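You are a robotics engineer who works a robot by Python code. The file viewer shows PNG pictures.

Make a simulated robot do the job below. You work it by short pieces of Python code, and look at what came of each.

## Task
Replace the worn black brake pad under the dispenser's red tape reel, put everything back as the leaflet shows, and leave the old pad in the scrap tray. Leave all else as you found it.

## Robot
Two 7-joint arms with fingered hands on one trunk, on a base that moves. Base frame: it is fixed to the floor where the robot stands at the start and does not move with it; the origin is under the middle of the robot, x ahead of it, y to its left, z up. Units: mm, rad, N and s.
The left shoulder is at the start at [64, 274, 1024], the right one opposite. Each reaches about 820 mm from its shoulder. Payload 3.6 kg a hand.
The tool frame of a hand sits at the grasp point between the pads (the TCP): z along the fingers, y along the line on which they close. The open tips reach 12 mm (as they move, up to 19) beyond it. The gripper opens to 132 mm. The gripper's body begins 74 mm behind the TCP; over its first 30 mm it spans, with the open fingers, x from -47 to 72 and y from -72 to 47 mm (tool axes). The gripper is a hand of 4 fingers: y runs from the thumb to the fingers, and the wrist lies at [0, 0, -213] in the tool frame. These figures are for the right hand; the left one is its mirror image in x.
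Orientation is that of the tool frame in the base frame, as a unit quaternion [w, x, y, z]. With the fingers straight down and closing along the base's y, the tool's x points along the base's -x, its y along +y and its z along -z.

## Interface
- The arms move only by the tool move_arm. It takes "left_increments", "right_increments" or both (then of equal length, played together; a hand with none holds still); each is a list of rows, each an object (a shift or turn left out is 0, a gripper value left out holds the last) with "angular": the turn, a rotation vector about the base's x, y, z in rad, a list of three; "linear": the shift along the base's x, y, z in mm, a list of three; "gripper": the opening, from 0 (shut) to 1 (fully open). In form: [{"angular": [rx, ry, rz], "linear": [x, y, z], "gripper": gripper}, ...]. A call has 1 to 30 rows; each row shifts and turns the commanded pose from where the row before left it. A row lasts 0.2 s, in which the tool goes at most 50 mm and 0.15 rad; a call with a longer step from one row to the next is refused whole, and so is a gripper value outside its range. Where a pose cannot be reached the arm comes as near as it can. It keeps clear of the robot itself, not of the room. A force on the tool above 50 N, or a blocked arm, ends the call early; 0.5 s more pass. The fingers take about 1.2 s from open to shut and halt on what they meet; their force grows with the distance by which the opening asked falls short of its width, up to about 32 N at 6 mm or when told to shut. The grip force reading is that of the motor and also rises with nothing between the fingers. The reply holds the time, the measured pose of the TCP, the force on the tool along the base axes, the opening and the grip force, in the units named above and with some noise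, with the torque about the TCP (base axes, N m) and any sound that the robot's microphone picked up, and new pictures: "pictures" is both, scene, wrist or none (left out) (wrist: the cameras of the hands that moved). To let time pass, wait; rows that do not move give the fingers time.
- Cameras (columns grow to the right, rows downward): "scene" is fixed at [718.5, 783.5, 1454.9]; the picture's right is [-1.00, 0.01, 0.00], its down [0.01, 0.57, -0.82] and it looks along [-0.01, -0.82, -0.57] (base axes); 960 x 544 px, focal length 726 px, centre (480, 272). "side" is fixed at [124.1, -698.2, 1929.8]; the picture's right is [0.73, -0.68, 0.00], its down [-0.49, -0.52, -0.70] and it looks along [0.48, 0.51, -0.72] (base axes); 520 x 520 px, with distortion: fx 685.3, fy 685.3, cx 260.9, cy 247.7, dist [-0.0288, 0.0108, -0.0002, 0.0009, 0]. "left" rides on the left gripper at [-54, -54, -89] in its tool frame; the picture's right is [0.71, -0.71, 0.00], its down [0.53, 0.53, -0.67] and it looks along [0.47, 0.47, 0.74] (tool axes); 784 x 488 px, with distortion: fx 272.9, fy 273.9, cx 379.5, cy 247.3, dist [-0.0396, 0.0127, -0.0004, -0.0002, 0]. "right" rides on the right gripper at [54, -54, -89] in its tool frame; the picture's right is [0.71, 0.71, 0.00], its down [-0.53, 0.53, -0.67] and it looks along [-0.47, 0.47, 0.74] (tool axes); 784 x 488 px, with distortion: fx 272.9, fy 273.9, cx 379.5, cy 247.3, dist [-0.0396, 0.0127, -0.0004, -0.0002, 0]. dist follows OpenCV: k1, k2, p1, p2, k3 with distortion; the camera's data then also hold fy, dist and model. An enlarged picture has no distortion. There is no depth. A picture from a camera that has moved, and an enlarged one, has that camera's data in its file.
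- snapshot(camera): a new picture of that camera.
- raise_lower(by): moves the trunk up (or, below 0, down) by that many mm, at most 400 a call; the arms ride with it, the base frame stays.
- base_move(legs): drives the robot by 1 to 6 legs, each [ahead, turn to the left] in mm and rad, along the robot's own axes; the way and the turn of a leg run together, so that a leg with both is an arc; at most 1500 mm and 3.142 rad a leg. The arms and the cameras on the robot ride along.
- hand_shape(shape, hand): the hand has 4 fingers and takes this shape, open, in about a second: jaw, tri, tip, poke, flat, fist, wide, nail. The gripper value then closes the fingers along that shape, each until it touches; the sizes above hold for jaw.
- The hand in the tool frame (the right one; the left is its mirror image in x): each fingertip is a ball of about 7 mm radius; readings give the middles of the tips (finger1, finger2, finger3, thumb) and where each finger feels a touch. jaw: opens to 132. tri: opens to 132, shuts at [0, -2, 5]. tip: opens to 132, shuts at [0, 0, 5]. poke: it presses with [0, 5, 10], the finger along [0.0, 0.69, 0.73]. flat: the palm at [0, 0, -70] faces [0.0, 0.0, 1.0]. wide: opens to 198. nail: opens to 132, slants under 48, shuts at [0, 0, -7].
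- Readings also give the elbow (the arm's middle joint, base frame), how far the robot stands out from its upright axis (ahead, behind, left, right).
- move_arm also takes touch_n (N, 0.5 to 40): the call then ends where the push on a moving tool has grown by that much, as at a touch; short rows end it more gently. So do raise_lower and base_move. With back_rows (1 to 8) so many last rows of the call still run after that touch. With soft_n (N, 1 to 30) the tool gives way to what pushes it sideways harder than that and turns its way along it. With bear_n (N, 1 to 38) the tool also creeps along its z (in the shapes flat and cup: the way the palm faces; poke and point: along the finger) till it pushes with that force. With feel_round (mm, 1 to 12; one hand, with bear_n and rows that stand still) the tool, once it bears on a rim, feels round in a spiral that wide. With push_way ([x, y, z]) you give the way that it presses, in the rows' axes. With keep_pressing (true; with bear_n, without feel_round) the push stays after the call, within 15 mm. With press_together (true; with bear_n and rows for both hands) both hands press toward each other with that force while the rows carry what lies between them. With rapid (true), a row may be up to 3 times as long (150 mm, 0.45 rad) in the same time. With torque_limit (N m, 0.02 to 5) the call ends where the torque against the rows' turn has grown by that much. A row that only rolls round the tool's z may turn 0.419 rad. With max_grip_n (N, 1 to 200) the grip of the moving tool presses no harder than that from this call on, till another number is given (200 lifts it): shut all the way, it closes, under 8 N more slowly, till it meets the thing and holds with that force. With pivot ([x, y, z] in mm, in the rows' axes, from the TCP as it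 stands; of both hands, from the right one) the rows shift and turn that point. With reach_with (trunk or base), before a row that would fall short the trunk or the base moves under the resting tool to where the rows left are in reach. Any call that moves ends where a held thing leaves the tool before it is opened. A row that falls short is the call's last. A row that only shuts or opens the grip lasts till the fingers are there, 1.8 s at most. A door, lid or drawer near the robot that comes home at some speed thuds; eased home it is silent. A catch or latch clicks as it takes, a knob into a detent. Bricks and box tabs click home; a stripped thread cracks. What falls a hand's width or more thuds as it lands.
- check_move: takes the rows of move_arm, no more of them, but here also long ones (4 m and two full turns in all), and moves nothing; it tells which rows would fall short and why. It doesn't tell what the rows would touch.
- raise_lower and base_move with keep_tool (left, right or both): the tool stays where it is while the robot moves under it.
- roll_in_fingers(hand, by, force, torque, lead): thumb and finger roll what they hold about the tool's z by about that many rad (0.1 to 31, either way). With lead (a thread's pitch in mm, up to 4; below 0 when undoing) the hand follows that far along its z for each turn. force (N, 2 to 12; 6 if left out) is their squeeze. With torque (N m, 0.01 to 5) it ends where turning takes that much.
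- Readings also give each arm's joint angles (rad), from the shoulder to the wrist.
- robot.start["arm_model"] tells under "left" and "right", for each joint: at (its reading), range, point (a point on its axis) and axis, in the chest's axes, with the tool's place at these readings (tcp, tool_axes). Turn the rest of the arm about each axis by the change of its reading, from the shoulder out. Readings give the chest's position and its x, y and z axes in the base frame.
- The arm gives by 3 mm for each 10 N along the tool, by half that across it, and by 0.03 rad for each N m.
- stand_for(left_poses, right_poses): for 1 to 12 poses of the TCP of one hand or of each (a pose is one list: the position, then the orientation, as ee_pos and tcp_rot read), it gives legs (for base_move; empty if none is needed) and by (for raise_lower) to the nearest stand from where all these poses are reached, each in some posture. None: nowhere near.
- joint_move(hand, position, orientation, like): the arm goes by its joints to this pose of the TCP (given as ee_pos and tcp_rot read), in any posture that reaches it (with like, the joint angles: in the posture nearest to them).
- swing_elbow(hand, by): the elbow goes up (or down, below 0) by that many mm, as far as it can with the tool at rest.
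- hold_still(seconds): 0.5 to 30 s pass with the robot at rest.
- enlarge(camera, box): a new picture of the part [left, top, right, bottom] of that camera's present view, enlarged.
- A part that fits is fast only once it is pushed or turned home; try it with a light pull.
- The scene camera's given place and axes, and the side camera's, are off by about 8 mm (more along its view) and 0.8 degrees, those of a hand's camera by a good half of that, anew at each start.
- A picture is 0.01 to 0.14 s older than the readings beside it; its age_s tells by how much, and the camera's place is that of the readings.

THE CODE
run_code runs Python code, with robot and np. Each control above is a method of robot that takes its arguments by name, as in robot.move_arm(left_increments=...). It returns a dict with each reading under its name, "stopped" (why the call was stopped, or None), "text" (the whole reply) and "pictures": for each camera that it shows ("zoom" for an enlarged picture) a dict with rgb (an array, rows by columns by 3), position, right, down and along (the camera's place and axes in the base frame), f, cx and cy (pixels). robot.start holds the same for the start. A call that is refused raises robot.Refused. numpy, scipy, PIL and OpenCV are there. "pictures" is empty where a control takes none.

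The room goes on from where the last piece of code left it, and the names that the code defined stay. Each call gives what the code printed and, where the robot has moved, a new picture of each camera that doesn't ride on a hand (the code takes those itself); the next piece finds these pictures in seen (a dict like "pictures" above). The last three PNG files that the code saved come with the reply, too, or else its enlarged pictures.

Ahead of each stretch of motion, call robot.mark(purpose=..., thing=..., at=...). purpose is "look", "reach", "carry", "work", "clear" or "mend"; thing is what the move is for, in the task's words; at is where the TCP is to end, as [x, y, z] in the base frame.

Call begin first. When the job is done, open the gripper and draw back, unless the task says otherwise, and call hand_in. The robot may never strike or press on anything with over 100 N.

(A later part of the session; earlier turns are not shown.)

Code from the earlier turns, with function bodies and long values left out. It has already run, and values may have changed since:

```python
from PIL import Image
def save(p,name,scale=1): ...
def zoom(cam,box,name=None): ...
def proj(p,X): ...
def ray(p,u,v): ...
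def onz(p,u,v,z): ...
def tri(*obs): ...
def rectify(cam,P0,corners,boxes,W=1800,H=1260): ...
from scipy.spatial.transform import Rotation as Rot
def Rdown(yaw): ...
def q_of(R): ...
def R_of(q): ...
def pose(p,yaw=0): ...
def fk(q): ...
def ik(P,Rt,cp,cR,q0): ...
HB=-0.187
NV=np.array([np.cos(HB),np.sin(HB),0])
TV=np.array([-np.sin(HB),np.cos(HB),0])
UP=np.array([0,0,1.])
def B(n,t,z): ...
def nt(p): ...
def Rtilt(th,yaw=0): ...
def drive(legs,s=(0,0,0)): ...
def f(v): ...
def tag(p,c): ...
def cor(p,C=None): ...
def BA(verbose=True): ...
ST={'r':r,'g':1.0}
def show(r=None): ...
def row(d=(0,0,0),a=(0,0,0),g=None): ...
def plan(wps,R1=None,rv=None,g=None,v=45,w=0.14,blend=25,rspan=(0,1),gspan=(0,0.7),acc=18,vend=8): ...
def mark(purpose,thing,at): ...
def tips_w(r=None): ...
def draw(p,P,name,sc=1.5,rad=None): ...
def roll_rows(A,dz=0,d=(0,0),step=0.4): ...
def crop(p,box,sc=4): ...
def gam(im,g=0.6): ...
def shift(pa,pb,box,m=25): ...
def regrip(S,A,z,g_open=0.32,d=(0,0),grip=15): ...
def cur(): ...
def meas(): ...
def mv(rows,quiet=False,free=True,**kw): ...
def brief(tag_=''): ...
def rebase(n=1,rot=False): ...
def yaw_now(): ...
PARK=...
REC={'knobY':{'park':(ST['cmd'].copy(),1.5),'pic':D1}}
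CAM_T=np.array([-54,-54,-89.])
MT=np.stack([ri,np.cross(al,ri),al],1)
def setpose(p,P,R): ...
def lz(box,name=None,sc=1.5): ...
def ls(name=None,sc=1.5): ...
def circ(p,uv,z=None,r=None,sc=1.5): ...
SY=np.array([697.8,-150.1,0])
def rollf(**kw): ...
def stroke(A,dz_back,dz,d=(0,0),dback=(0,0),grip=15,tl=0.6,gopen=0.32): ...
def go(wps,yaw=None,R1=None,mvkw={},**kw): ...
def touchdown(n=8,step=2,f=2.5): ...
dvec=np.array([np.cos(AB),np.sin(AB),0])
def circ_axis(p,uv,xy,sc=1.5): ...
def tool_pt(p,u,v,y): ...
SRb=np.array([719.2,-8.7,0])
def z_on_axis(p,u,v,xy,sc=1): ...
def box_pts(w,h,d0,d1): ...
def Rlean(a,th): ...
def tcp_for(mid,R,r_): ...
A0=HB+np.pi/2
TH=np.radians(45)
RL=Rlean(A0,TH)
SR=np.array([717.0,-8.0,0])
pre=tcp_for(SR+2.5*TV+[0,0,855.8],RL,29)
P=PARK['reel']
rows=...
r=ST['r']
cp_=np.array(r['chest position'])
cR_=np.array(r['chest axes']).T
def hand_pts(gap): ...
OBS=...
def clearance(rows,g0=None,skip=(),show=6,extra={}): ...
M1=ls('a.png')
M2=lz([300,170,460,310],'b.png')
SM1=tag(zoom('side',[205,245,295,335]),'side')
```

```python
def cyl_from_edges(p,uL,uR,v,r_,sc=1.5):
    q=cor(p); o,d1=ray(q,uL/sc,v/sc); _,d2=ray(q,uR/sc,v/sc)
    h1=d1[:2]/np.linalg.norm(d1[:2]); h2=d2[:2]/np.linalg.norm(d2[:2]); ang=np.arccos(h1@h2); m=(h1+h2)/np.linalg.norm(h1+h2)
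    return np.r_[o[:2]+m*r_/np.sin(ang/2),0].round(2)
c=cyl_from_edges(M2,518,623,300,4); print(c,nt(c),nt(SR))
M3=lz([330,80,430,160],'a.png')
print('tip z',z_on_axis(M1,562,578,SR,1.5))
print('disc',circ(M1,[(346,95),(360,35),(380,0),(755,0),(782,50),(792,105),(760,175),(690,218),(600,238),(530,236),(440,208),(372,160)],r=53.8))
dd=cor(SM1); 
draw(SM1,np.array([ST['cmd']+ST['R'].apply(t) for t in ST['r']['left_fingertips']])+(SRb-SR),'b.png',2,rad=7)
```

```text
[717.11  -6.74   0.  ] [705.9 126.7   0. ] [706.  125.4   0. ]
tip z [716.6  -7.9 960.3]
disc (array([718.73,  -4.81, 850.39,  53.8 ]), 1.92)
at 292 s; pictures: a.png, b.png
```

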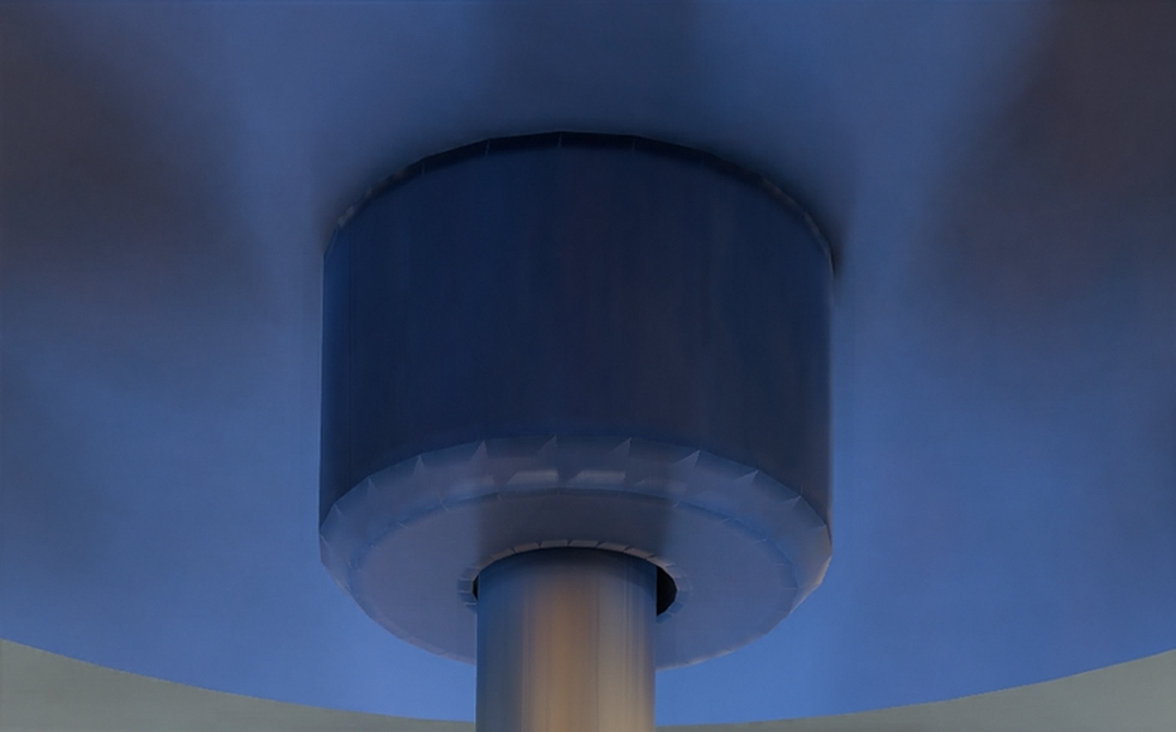

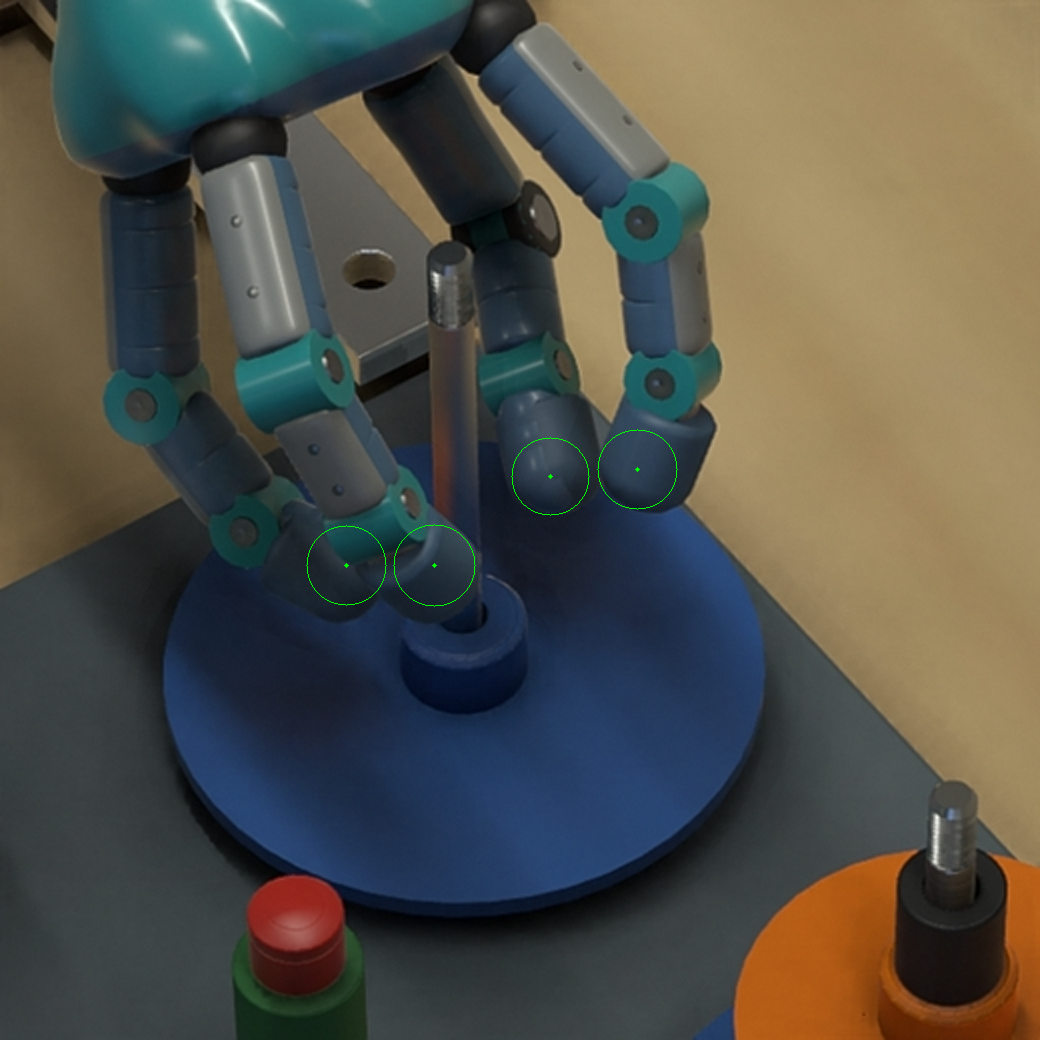

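```python
c1=cyl_from_edges(M3,321,833,400,11.5); print(nt(c1))
hb=circ(M3,[(324,252),(360,197),(430,155),(490,139),(570,131),(635,137),(710,155),(790,203),(833,262)],r=11.5); ht_=circ(M3,[(319,535),(335,503),(372,476),(420,454),(487,439),(557,434),(632,436),(700,449),(757,470),(803,497),(832,545)],r=11.5)
print(hb,nt(hb[0][:3]),ht_,nt(ht_[0][:3]))
zd=hb[0][2]; print('disc top in cmd frame',zd)
```

```text
[706.3 126.9   0. ]
(array([717.53,  -6.6 , 850.31,  11.5 ]), 0.17) [706.2 126.9 850.3] (array([717.59,  -6.52, 862.87,  11.5 ]), 0.08) [706.3 127.  862.9]
disc top in cmd frame 850.31
at 292 s; pictures: none, as the robot has not moved
```

```python
HUB=np.r_[hb[0][:2],0]
pre=tcp_for(HUB+2.5*TV+[0,0,zd+7.8],RL,29)
go([pre+[0,0,4]],v=14,acc=7,vend=4,mvkw=dict(quiet=True))
r=mv([row([0,0,-2]),row([0,0,-2])],touch_n=2)
M4=lz([300,150,460,290],'a.png')
U=RL.apply([-1,-1,0])/2**.5
if not r['stopped']:
    mv([row(U*2.1,g=39/132)],quiet=True)
    mv([row(g=0.0),row(),row(),row()],max_grip_n=8)
    print(ST['r']['left_fingertips'],ST['r'].get('left_touch'))
    M5=lz([300,150,460,290],'b.png')
SM2=tag(zoom('side',[205,245,295,335]),'side'); save(SM2,'c.png',2)
```

```text
t=294.2 cmd=[716.  -14.9 876.1] err=[ 1.6  0.5 -1.6] rerr=[-0.003  0.     0.004] yaw=2.34 F=[-0.3, -0.4, 0.1] mF=None Tz=0.0 gap=43.9 grip=0.1 q7=1.04 off=(-0.2,-0.1)
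 t=295.8 cmd=[716.2 -13.5 874.7] err=[-0.6  1.8 -1.7] rerr=[-0.002  0.003  0.005] yaw=2.34 F=[-0.7, 3.7, 0.2] mF=[-0.81, 2.32, 0.1] Tz=0.03 gap=31.0 grip=8.6 q7=1.033 off=(-5.3,-5.2)
[[-21.4, 0.0, 4.4], [-0.4, 10.5, -0.3], [10.8, -0.2, -0.1], [-0.6, -20.8, 3.9]] [[-18.9, -3.0, 8.1], None, None, [-2.2, -17.0, 5.5]]
at 296 s; pictures: scene, side, a.png, b.png, c.png
```

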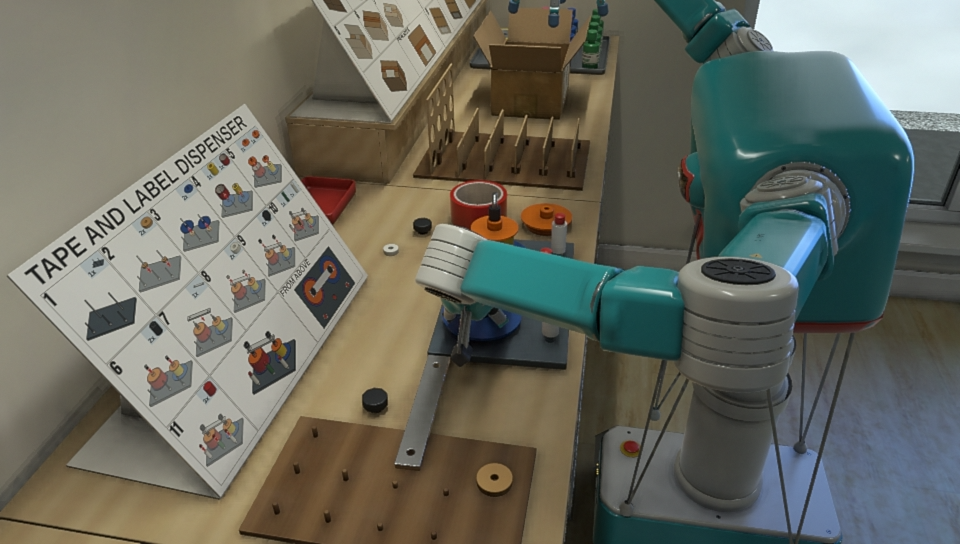

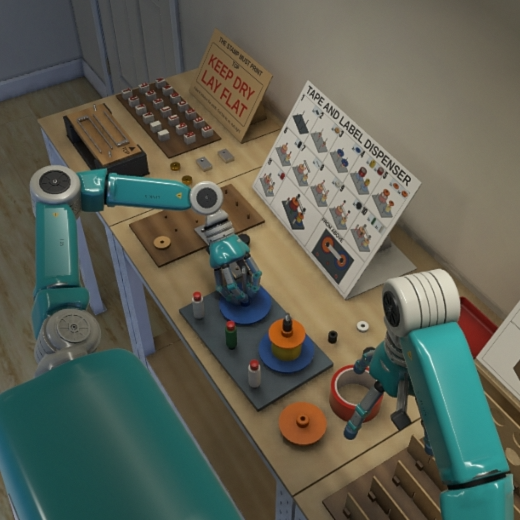

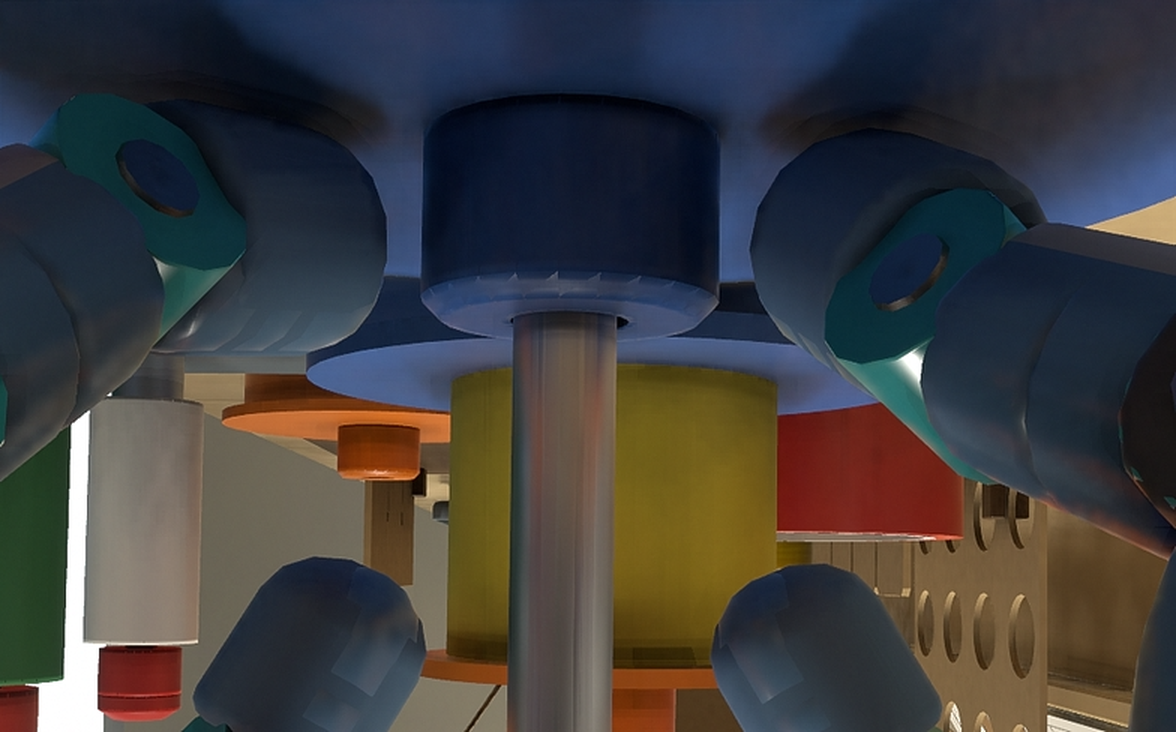

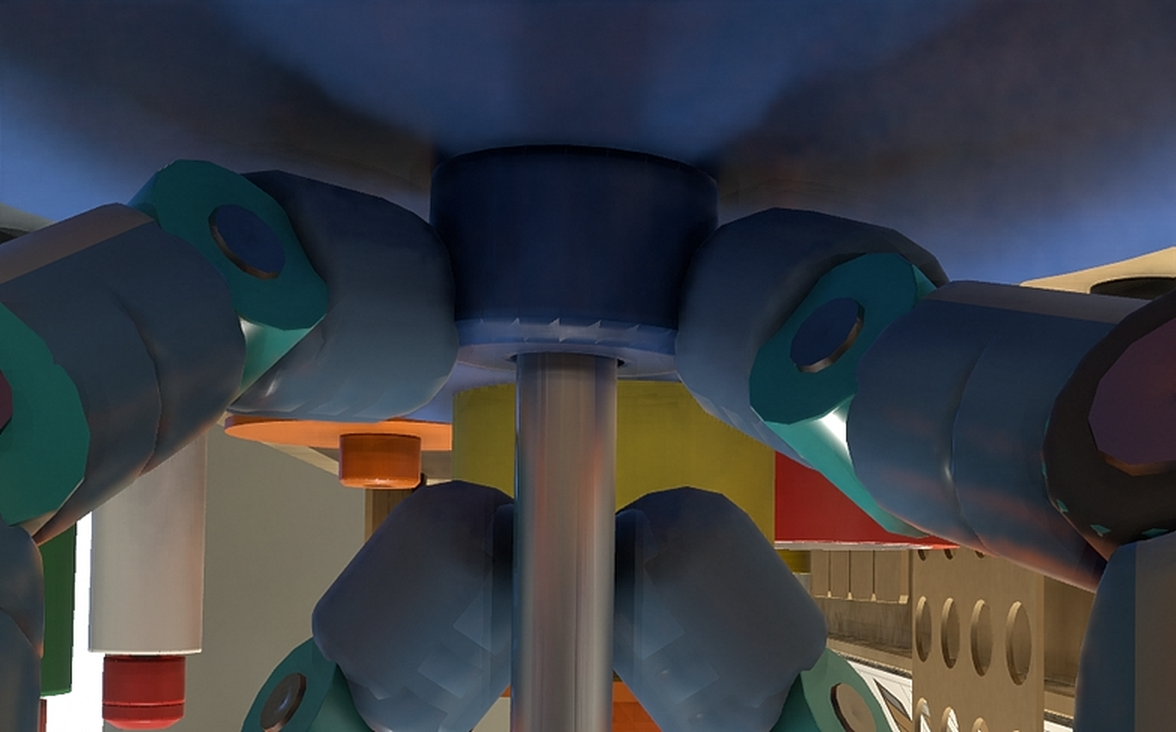

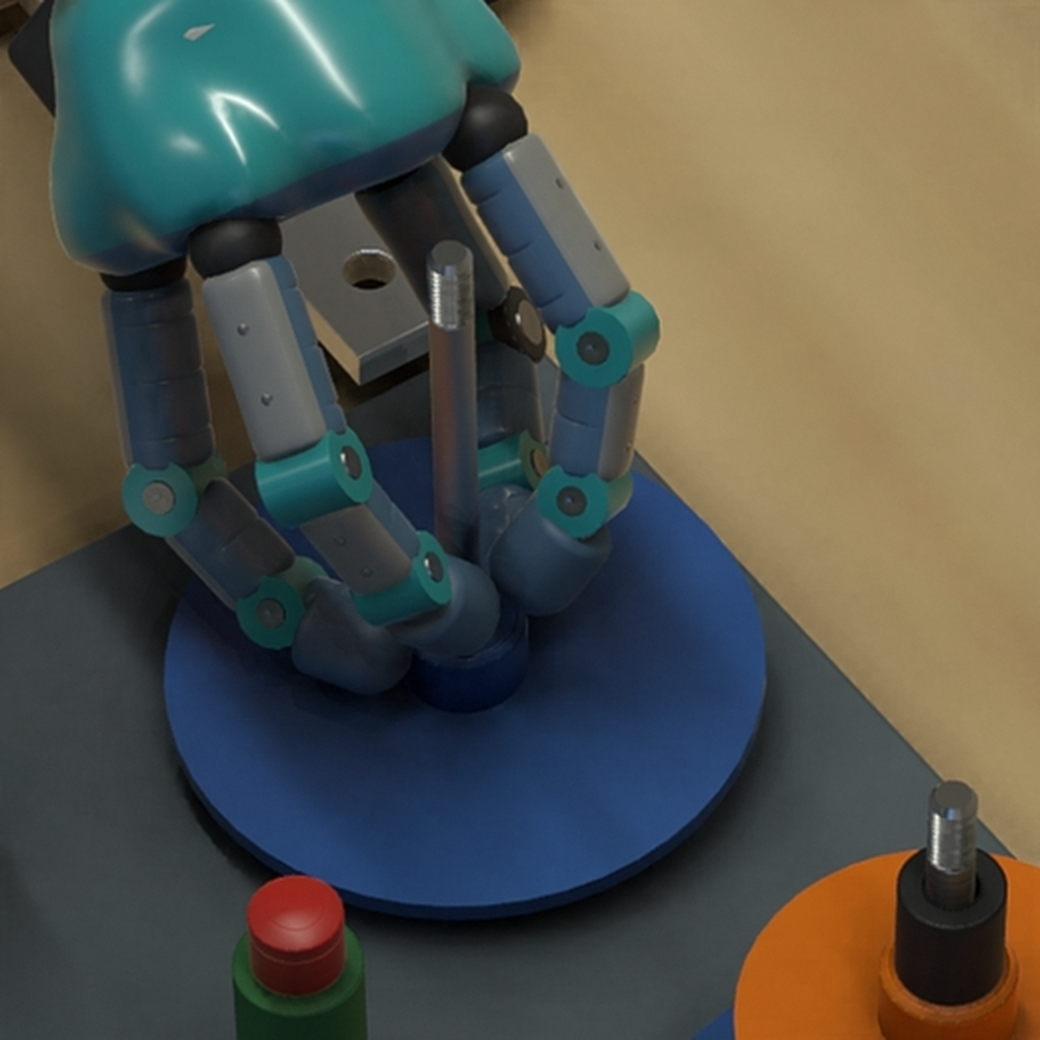

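```python
import inspect
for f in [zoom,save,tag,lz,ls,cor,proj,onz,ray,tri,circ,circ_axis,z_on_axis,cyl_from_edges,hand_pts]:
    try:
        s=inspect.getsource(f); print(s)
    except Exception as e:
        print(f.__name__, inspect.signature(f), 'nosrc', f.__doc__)
print({k:v for k,v in ST['r'].items() if k not in('pictures','text')})
p=ls('l.png'); 
z=zoom('scene',[380,140,620,360],'z1.png')
z=zoom('side',[150,150,400,400],'z2.png')
```

```text
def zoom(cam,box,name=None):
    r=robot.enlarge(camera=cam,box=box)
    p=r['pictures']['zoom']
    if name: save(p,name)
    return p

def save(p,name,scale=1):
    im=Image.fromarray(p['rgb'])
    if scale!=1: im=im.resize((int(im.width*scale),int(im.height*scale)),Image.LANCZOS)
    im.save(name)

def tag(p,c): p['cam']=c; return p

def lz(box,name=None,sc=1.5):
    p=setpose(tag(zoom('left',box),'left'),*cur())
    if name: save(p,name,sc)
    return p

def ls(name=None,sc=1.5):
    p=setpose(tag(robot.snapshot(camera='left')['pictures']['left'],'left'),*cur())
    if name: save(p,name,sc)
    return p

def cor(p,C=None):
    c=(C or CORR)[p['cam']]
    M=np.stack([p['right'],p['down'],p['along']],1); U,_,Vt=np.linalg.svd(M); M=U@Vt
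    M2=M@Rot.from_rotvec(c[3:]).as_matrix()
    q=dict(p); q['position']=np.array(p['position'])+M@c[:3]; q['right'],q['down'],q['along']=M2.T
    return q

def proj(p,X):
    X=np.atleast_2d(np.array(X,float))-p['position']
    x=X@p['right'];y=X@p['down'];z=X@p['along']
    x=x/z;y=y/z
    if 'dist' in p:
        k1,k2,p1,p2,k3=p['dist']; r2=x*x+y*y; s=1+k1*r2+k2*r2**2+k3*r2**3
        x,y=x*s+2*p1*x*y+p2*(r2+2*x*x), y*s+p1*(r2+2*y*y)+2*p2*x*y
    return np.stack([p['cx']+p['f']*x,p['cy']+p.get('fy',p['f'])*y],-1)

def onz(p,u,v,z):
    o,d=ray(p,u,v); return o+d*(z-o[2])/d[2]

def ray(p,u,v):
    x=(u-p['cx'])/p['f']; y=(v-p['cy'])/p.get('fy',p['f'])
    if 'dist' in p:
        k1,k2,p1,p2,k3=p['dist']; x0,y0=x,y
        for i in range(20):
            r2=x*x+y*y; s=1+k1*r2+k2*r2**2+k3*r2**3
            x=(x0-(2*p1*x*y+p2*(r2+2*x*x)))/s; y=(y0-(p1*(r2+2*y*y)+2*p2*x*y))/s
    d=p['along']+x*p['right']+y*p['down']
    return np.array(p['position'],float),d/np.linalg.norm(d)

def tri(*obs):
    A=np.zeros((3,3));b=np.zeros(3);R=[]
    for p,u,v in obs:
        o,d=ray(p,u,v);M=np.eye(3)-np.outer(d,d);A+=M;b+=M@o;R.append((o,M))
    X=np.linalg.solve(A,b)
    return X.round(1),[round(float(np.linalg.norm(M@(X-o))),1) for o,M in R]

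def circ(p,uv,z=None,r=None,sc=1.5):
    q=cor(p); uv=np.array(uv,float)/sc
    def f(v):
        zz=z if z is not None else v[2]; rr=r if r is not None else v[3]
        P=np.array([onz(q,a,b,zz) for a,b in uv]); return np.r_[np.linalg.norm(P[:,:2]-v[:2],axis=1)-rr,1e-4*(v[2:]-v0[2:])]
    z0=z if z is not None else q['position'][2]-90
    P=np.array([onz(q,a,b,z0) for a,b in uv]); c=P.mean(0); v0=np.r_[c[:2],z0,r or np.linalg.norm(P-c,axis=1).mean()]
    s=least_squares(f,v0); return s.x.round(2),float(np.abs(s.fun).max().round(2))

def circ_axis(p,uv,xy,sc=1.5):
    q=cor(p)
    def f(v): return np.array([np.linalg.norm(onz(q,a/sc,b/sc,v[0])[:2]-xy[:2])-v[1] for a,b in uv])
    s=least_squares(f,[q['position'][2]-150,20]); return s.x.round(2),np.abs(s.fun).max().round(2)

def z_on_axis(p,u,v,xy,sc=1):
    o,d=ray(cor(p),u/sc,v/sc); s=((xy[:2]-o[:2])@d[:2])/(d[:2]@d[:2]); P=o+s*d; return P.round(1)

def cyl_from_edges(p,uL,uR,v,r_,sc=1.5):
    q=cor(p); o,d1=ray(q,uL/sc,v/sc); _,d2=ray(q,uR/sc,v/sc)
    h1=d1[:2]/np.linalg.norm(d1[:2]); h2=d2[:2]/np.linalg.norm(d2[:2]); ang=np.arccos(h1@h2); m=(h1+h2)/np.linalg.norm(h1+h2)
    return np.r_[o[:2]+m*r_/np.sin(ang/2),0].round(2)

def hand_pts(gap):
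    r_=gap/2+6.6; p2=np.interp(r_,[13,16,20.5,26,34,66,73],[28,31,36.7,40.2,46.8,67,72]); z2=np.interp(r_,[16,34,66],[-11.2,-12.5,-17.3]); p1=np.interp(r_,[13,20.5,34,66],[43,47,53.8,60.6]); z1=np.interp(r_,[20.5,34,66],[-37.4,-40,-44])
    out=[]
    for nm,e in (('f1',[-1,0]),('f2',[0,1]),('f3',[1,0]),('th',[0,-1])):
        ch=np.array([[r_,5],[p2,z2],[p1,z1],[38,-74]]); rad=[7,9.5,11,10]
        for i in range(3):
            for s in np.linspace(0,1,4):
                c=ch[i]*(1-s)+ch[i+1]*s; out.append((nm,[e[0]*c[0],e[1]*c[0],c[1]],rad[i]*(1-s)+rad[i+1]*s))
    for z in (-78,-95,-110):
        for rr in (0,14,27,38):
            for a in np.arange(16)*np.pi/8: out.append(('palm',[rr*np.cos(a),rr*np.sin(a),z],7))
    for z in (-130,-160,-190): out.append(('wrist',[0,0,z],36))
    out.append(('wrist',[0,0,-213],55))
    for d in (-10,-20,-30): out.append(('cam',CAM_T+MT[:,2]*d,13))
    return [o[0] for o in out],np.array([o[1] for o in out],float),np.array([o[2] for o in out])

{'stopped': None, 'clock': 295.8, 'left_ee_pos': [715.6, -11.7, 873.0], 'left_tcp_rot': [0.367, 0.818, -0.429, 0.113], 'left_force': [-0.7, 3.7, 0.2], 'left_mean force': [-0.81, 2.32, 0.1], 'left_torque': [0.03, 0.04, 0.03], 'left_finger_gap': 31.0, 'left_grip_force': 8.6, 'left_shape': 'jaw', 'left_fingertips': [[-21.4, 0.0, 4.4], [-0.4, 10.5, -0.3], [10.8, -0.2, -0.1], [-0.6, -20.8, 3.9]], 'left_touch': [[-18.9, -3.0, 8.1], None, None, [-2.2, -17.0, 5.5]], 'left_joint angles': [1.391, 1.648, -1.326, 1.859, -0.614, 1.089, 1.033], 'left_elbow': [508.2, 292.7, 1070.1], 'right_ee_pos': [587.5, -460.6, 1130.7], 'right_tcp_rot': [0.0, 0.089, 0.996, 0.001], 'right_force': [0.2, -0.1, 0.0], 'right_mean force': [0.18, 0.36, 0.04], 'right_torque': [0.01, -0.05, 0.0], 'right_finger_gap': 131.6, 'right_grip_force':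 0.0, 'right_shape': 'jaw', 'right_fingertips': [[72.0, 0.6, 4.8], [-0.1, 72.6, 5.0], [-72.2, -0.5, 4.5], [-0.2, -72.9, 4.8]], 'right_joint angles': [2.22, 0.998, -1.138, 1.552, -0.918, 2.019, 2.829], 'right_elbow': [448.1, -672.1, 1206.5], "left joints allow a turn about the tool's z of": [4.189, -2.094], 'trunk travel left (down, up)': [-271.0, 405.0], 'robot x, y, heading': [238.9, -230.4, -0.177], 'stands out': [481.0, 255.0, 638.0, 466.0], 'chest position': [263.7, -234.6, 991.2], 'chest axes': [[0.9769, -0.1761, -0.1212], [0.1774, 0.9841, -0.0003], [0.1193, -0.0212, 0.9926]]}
at 296 s; pictures: l.png, z1.png, z2.png
```

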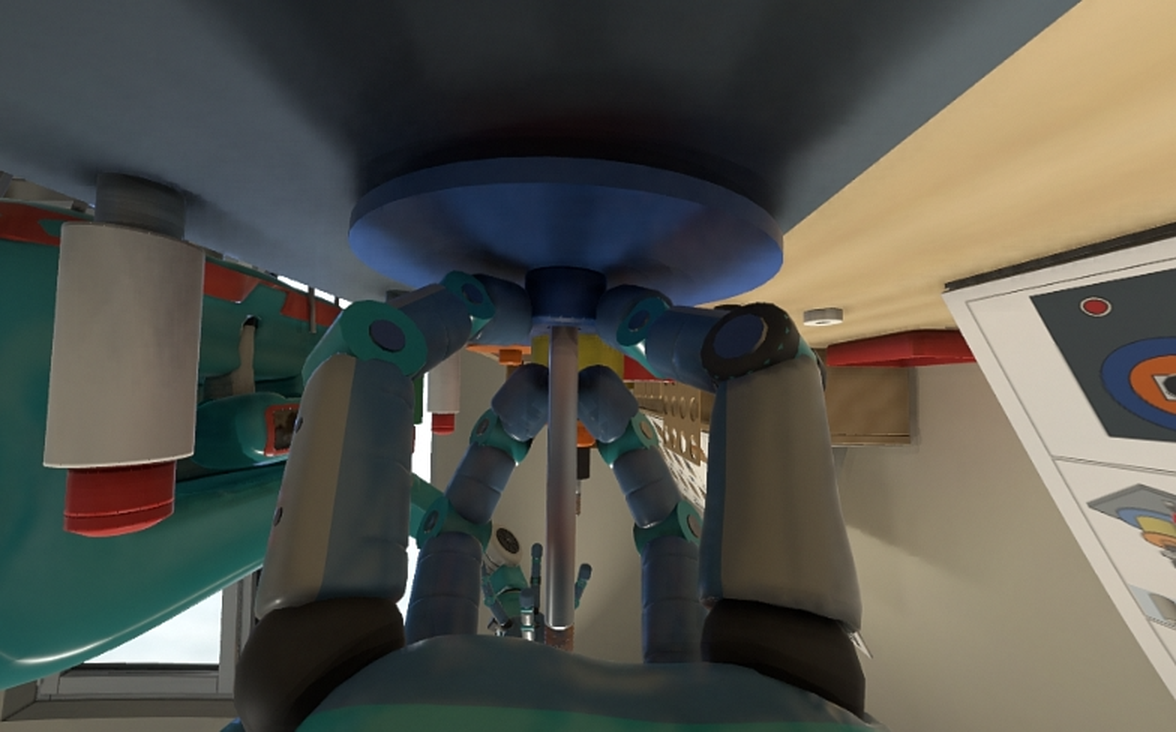

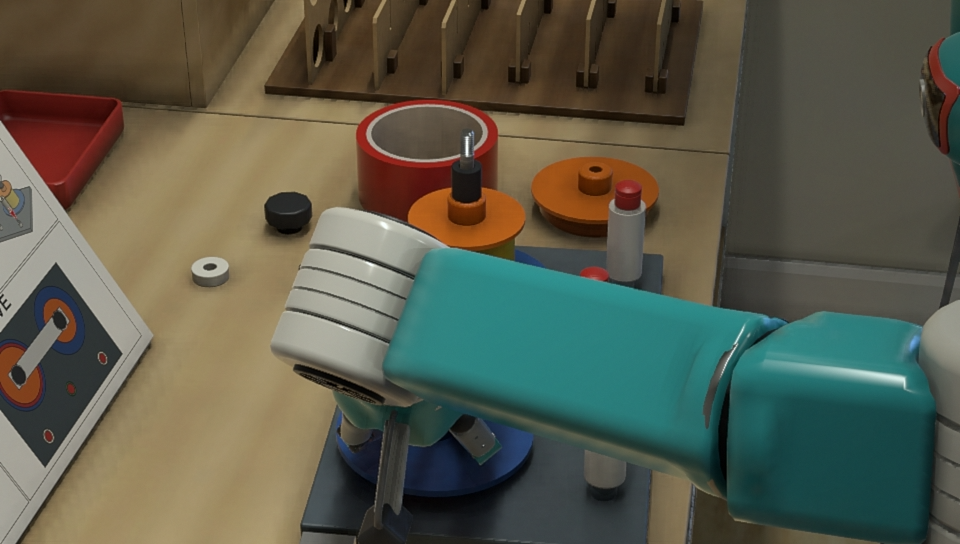

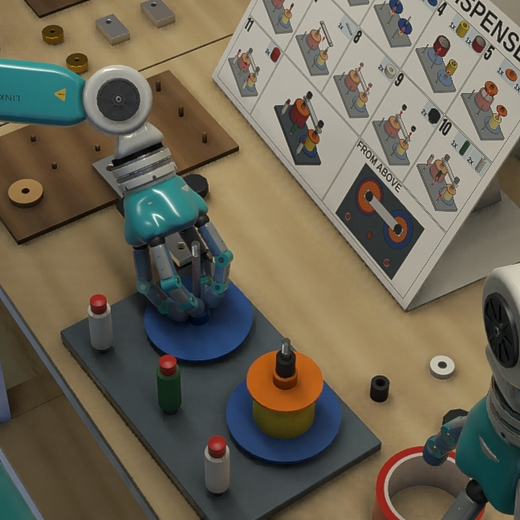

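```python
ref_disc0=lz([300,130,460,260],'a.png',1)
REC['disc']={'grip_cmd':ST['cmd'].copy(),'R':ST['R'],'ref0':ref_disc0,'full0':p}
mark('carry','blue disc',B(646,265,860))
p0=ST['cmd'].copy()
go([p0+0.5*TV+[0,0,45]],v=14,acc=6,vend=8)
ref_disc1=lz([300,130,460,260],'b.png',1); p=ls('l.png')
print(ST['r']['left_touch'],ST['r']['left_fingertips'])
```

```text
t=297.2 cmd=[716.3 -13.  919.7] err=[ 0.2  2.  -2.1] rerr=[ 0.    -0.     0.006] yaw=2.34 F=[-0.1, 2.1, -2.1] mF=None Tz=0.0 gap=30.5 grip=7.8 q7=1.108 off=(-5.3,-4.8)
[[-17.9, -3.6, 7.5], None, None, [-1.1, -16.9, 6.0]] [[-21.4, 0.0, 4.4], [-0.4, 10.5, -0.3], [10.8, -0.2, -0.1], [-0.5, -20.1, 4.1]]
at 297 s; pictures: scene, side, a.png, b.png, l.png
```

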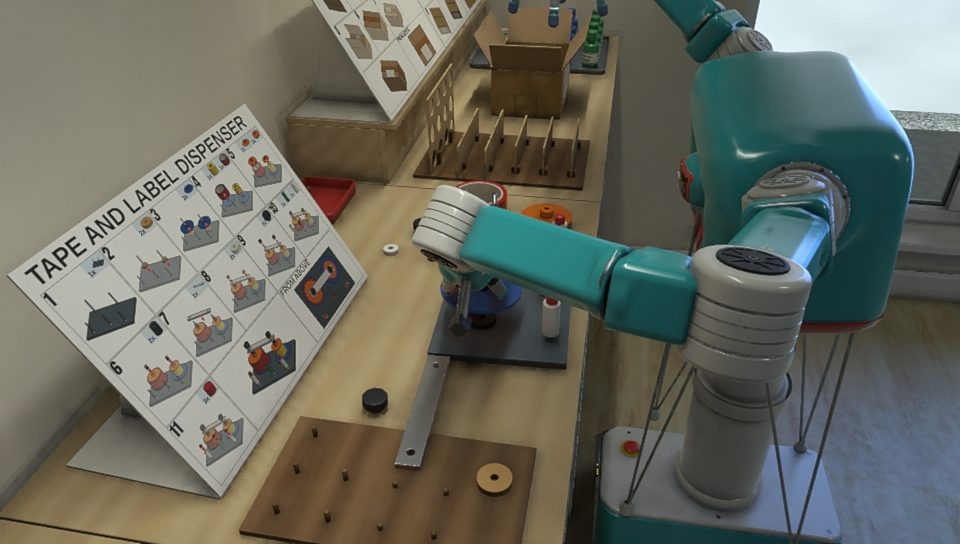

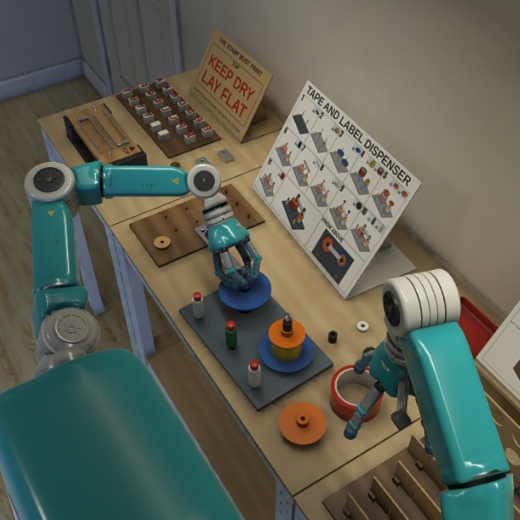

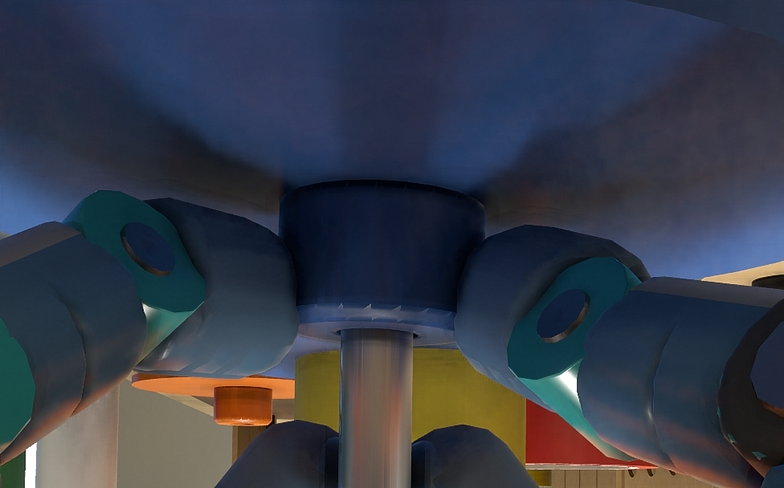

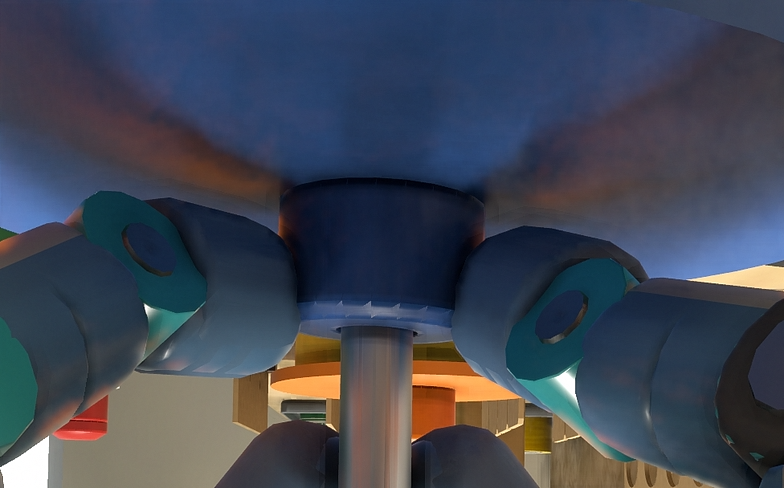

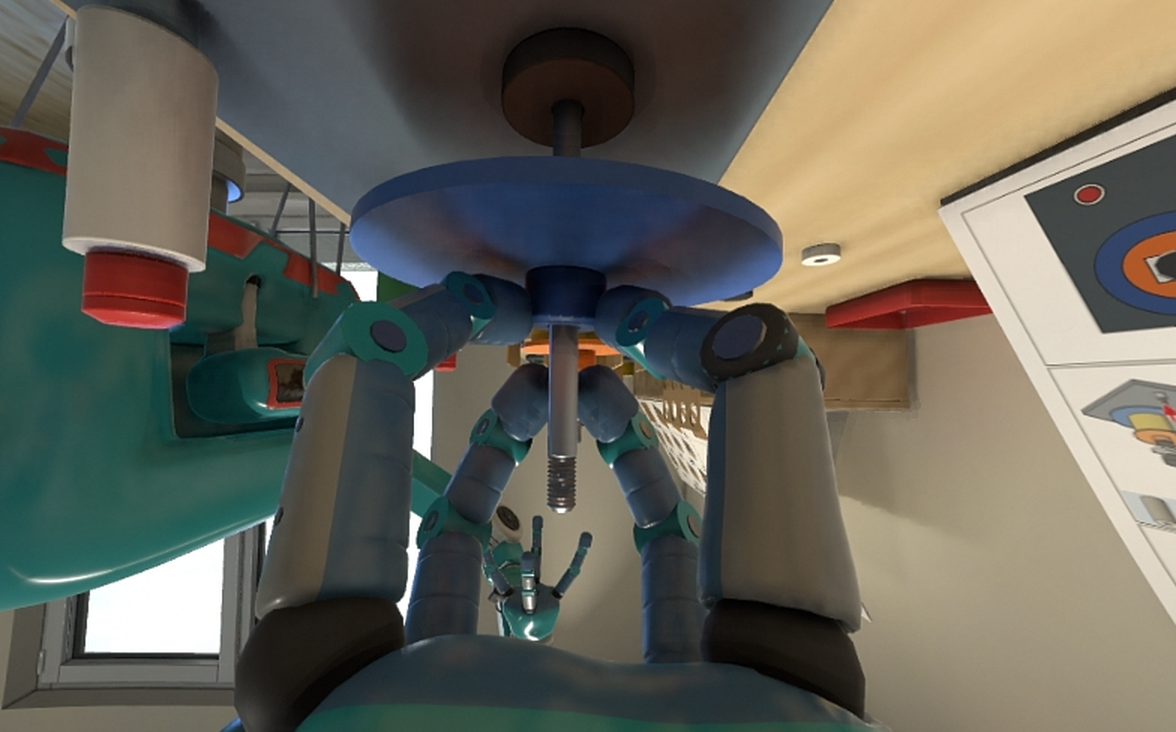

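```python
ps=cor(tag(seen['scene'],'scene'))
for u,v,z in [(427,351,835.5),(567,363,835.5),(302,417,829),(536,448,829),(494,478,838),(580,410,822)]: print(nt(onz(ps,u,v,z)))
pz=lz([320,0,440,110],'a.png',1); Image.fromarray(gam(pz['rgb'],0.55)).save('a.png')
REC['oldpad_view']=pz
p0=ST['cmd'].copy(); tgt=B(646,267-6,864)
rows=plan([p0+[0.1,1.1,25],p0+[0.1,1.1,92],np.r_[tgt[:2],p0[2]+92],tgt],blend=[10,14,60],v=40,acc=12)
print(len(rows)); clearance(rows,g0=0.2,skip=('spindleR',))
print(robot.check_move(left_increments=rows)['text'][:400])
```

```text
[767.9 198.1 835.5]
[587.5 191.6 835.5]
[887.3 330.7 829. ]
[610.3 332.1 829. ]
[648.5 388.8 838. ]
[565.9 257.9 822. ]
13
[('table', (21.6, 'f1', 12)), ('newpad', (22.5, 'cam', 12)), ('bar5', (44.1, 'th', 12)), ('rollW1', (44.3, 'f1', 0)), ('bar4', (45.5, 'th', 12)), ('bar6', (47.1, 'th', 12))]
every row is in reach
left fingertips at the last pose, as now bent (base frame): [[671.0, 146.0, 850.0], [676.0, 132.0, 868.0], [691.0, 129.0, 869.0], [699.0, 140.0, 850.0]]
at 297 s; pictures: scene, side, a.png
```

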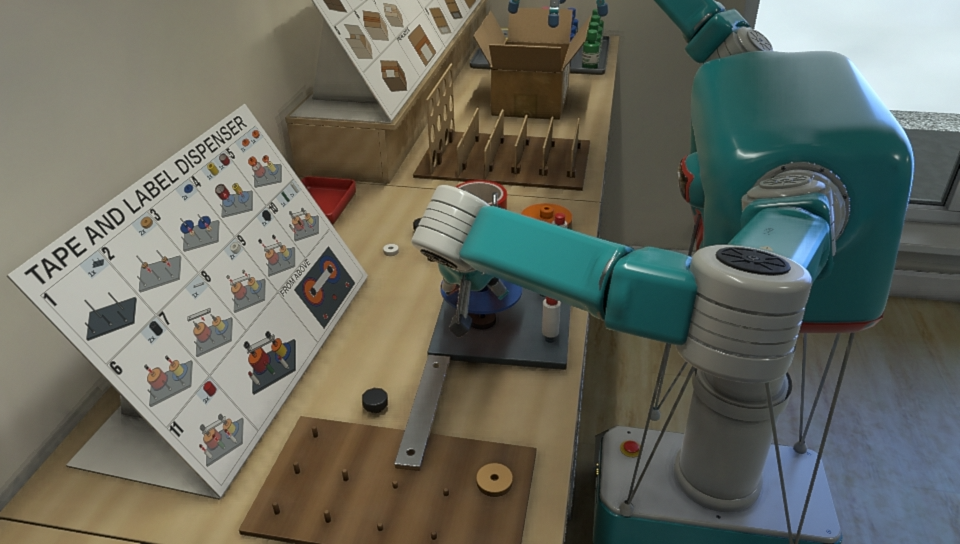

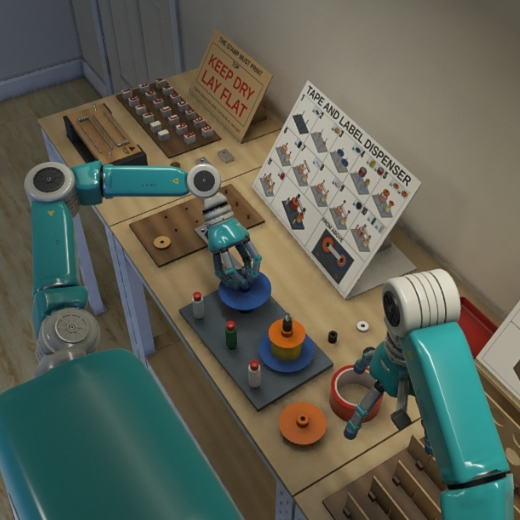

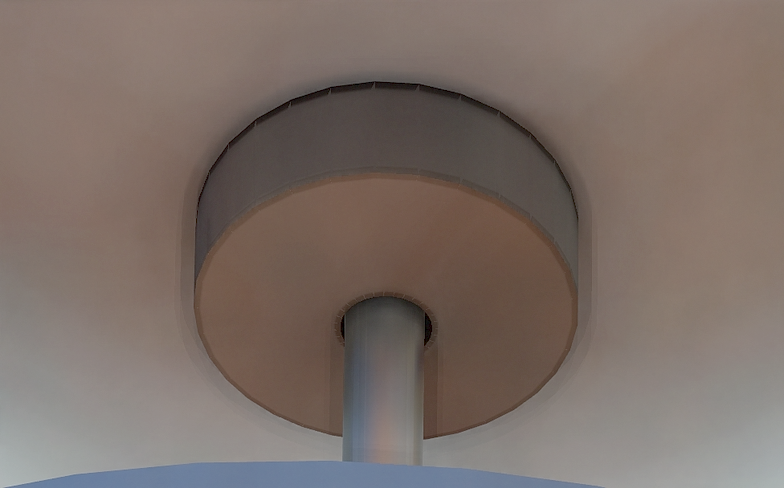

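```python
tgt=B(646,263-6,862)
mark('carry','blue disc',B(646,257,853))
REC['disc']['slide_xy']=(p0+[0.1,1.1,0])[:2]
go([p0+[0.1,1.1,25],p0+[0.1,1.1,96],np.r_[tgt[:2],p0[2]+96],tgt],blend=[10,16,60],v=40,acc=12)
ref_disc2=lz([300,130,460,260],'b.png',1); p=ls('l.png'); REC['disc']['ref1']=ref_disc1; REC['disc']['ref2']=ref_disc2
print(ST['r']['left_touch'],ST['r']['left_fingertips'])
```

```text
STOPPED: stopped in row 6 (left hand): the held thing left the tool; the commanded pose is now the measured one | off [  29.3 -121.7  149.9] [-0.002  0.004  0.002]
 t=298.8 cmd=[682.5 132.4 862. ] err=[  29.3 -121.7  149.9] rerr=[-0.002  0.004  0.002] yaw=2.34 F=[0.6, -0.2, -0.1] mF=None Tz=0.01 gap=16.5 grip=0.0 q7=1.215 off=(-0.2,-0.4)
Traceback (most recent call last):
  File "code85", line 7, in <module>
    print(ST['r']['left_touch'],ST['r']['left_fingertips'])
          ~~~~~~~^^^^^^^^^^^^^^
KeyError: 'left_touch'
at 299 s; pictures: scene, side, b.png, l.png
```

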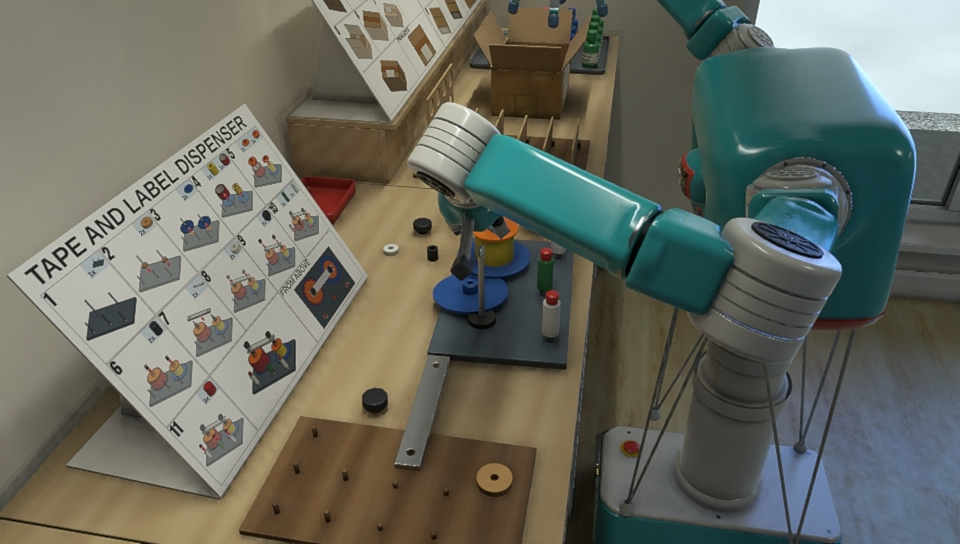

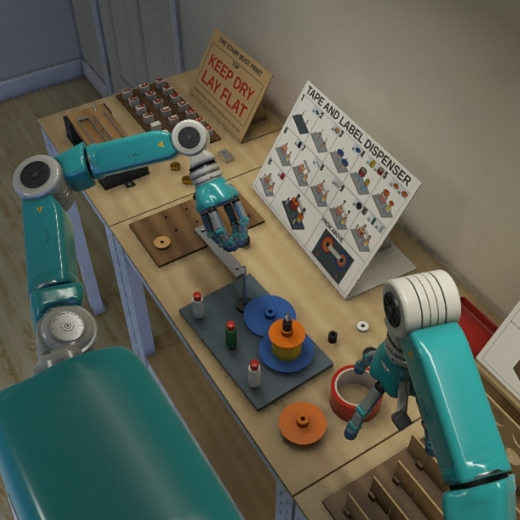

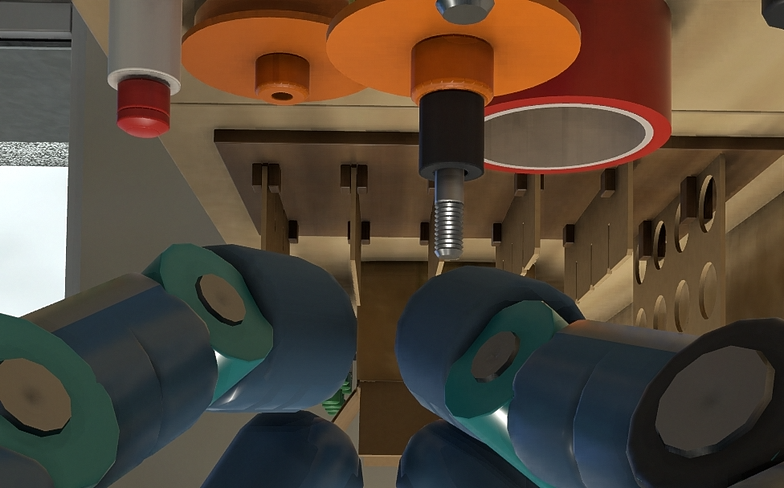

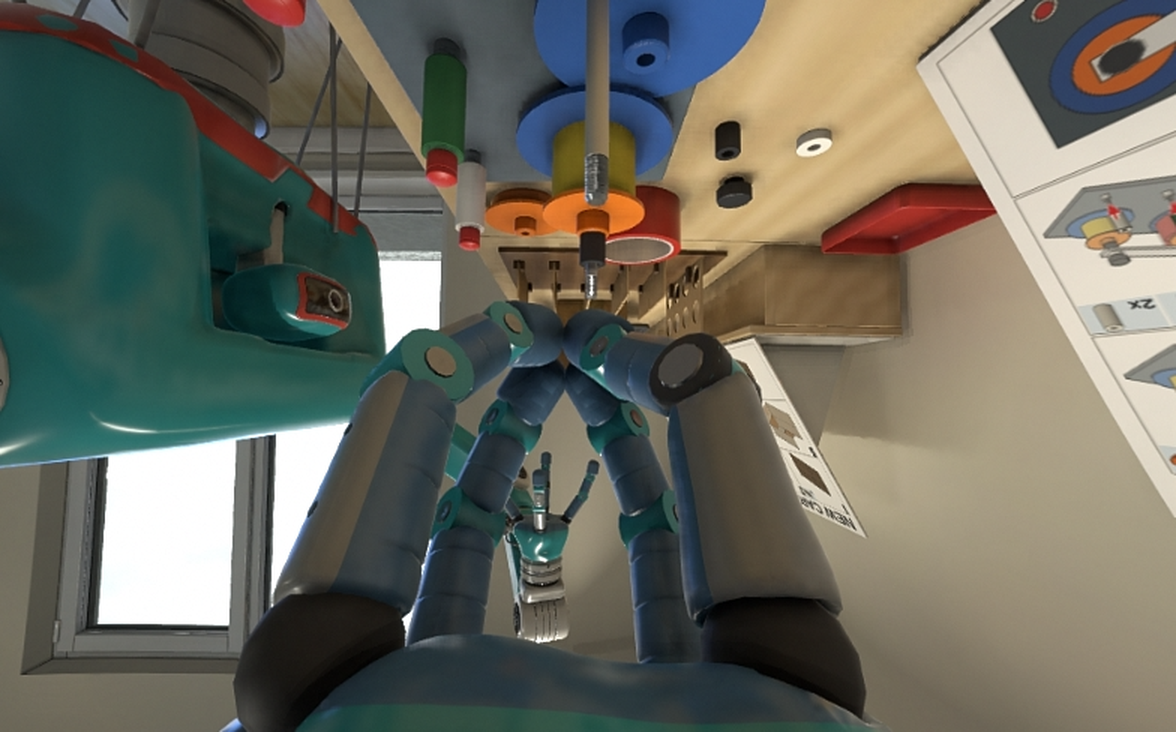

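```python
print(ST['r']['text'][:1500])
pm,Rm=meas(); ST['cmd']=pm.copy(); ST['R']=RL
print(pm,nt(pm))
p=ls(); 
z1=zoom('scene',[420,215,580,345],'z1.png'); z2=zoom('side',[215,270,325,380],'z2.png')
pz=lz([320,0,540,137],'a.png',1)
```

```text
clock: 298.8
left_ee_pos: [711.8, 10.7, 1011.9]
left_tcp_rot: [0.367, 0.817, -0.43, 0.112]
left_force: [0.6, -0.2, -0.1]
left_torque: [0.03, 0.0, 0.01]
left_finger_gap: 16.5
left_grip_force: 0.0
left_shape: jaw
left_fingertips: [[-15.0, -0.4, 4.5], [-0.6, 14.1, 5.3], [14.6, -0.3, 5.1], [0.1, -14.9, 5.1]]
left_joint angles: [1.562, 1.705, -1.159, 1.73, -0.546, 1.41, 1.215]
left_elbow: [489.9, 293.8, 1103.3]
right_ee_pos: [588.0, -461.1, 1128.2]
right_tcp_rot: [-0.001, 0.089, 0.996, 0.001]
right_force: [-0.1, 0.4, -1.5]
right_torque: [0.0, -0.03, 0.0]
right_finger_gap: 131.6
right_grip_force: 0.1
right_shape: jaw
right_fingertips: [[72.0, 0.6, 4.8], [-0.1, 72.6, 5.0], [-72.2, -0.5, 4.5], [-0.2, -72.9, 4.8]]
right_joint angles: [2.204, 1.004, -1.143, 1.571, -0.922, 2.002, 2.831]
right_elbow: [446.6, -674.1, 1208.7]
left joints allow a turn about the tool's z of: [4.363, -1.745]
trunk travel left (down, up): [-275.0, 401.0]
robot x, y, heading: [238.9, -230.4, -0.177]
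stands out: [473.0, 255.0, 633.0, 468.0]
chest position: [262.9, -235.2, 997.1]
chest axes: [[0.9774, -0.1762, -0.1172], [0.1774, 0.9841, 0.0002], [0.1153, -0.021, 0.9931]]
stopped in row 6 (left hand): the held thing left the tool; the commanded pose is now the measured one
[ 711.8   10.7 1011.9] [ 697.4  142.8 1011.9]
at 299 s; pictures: z1.png, z2.png, a.png
```

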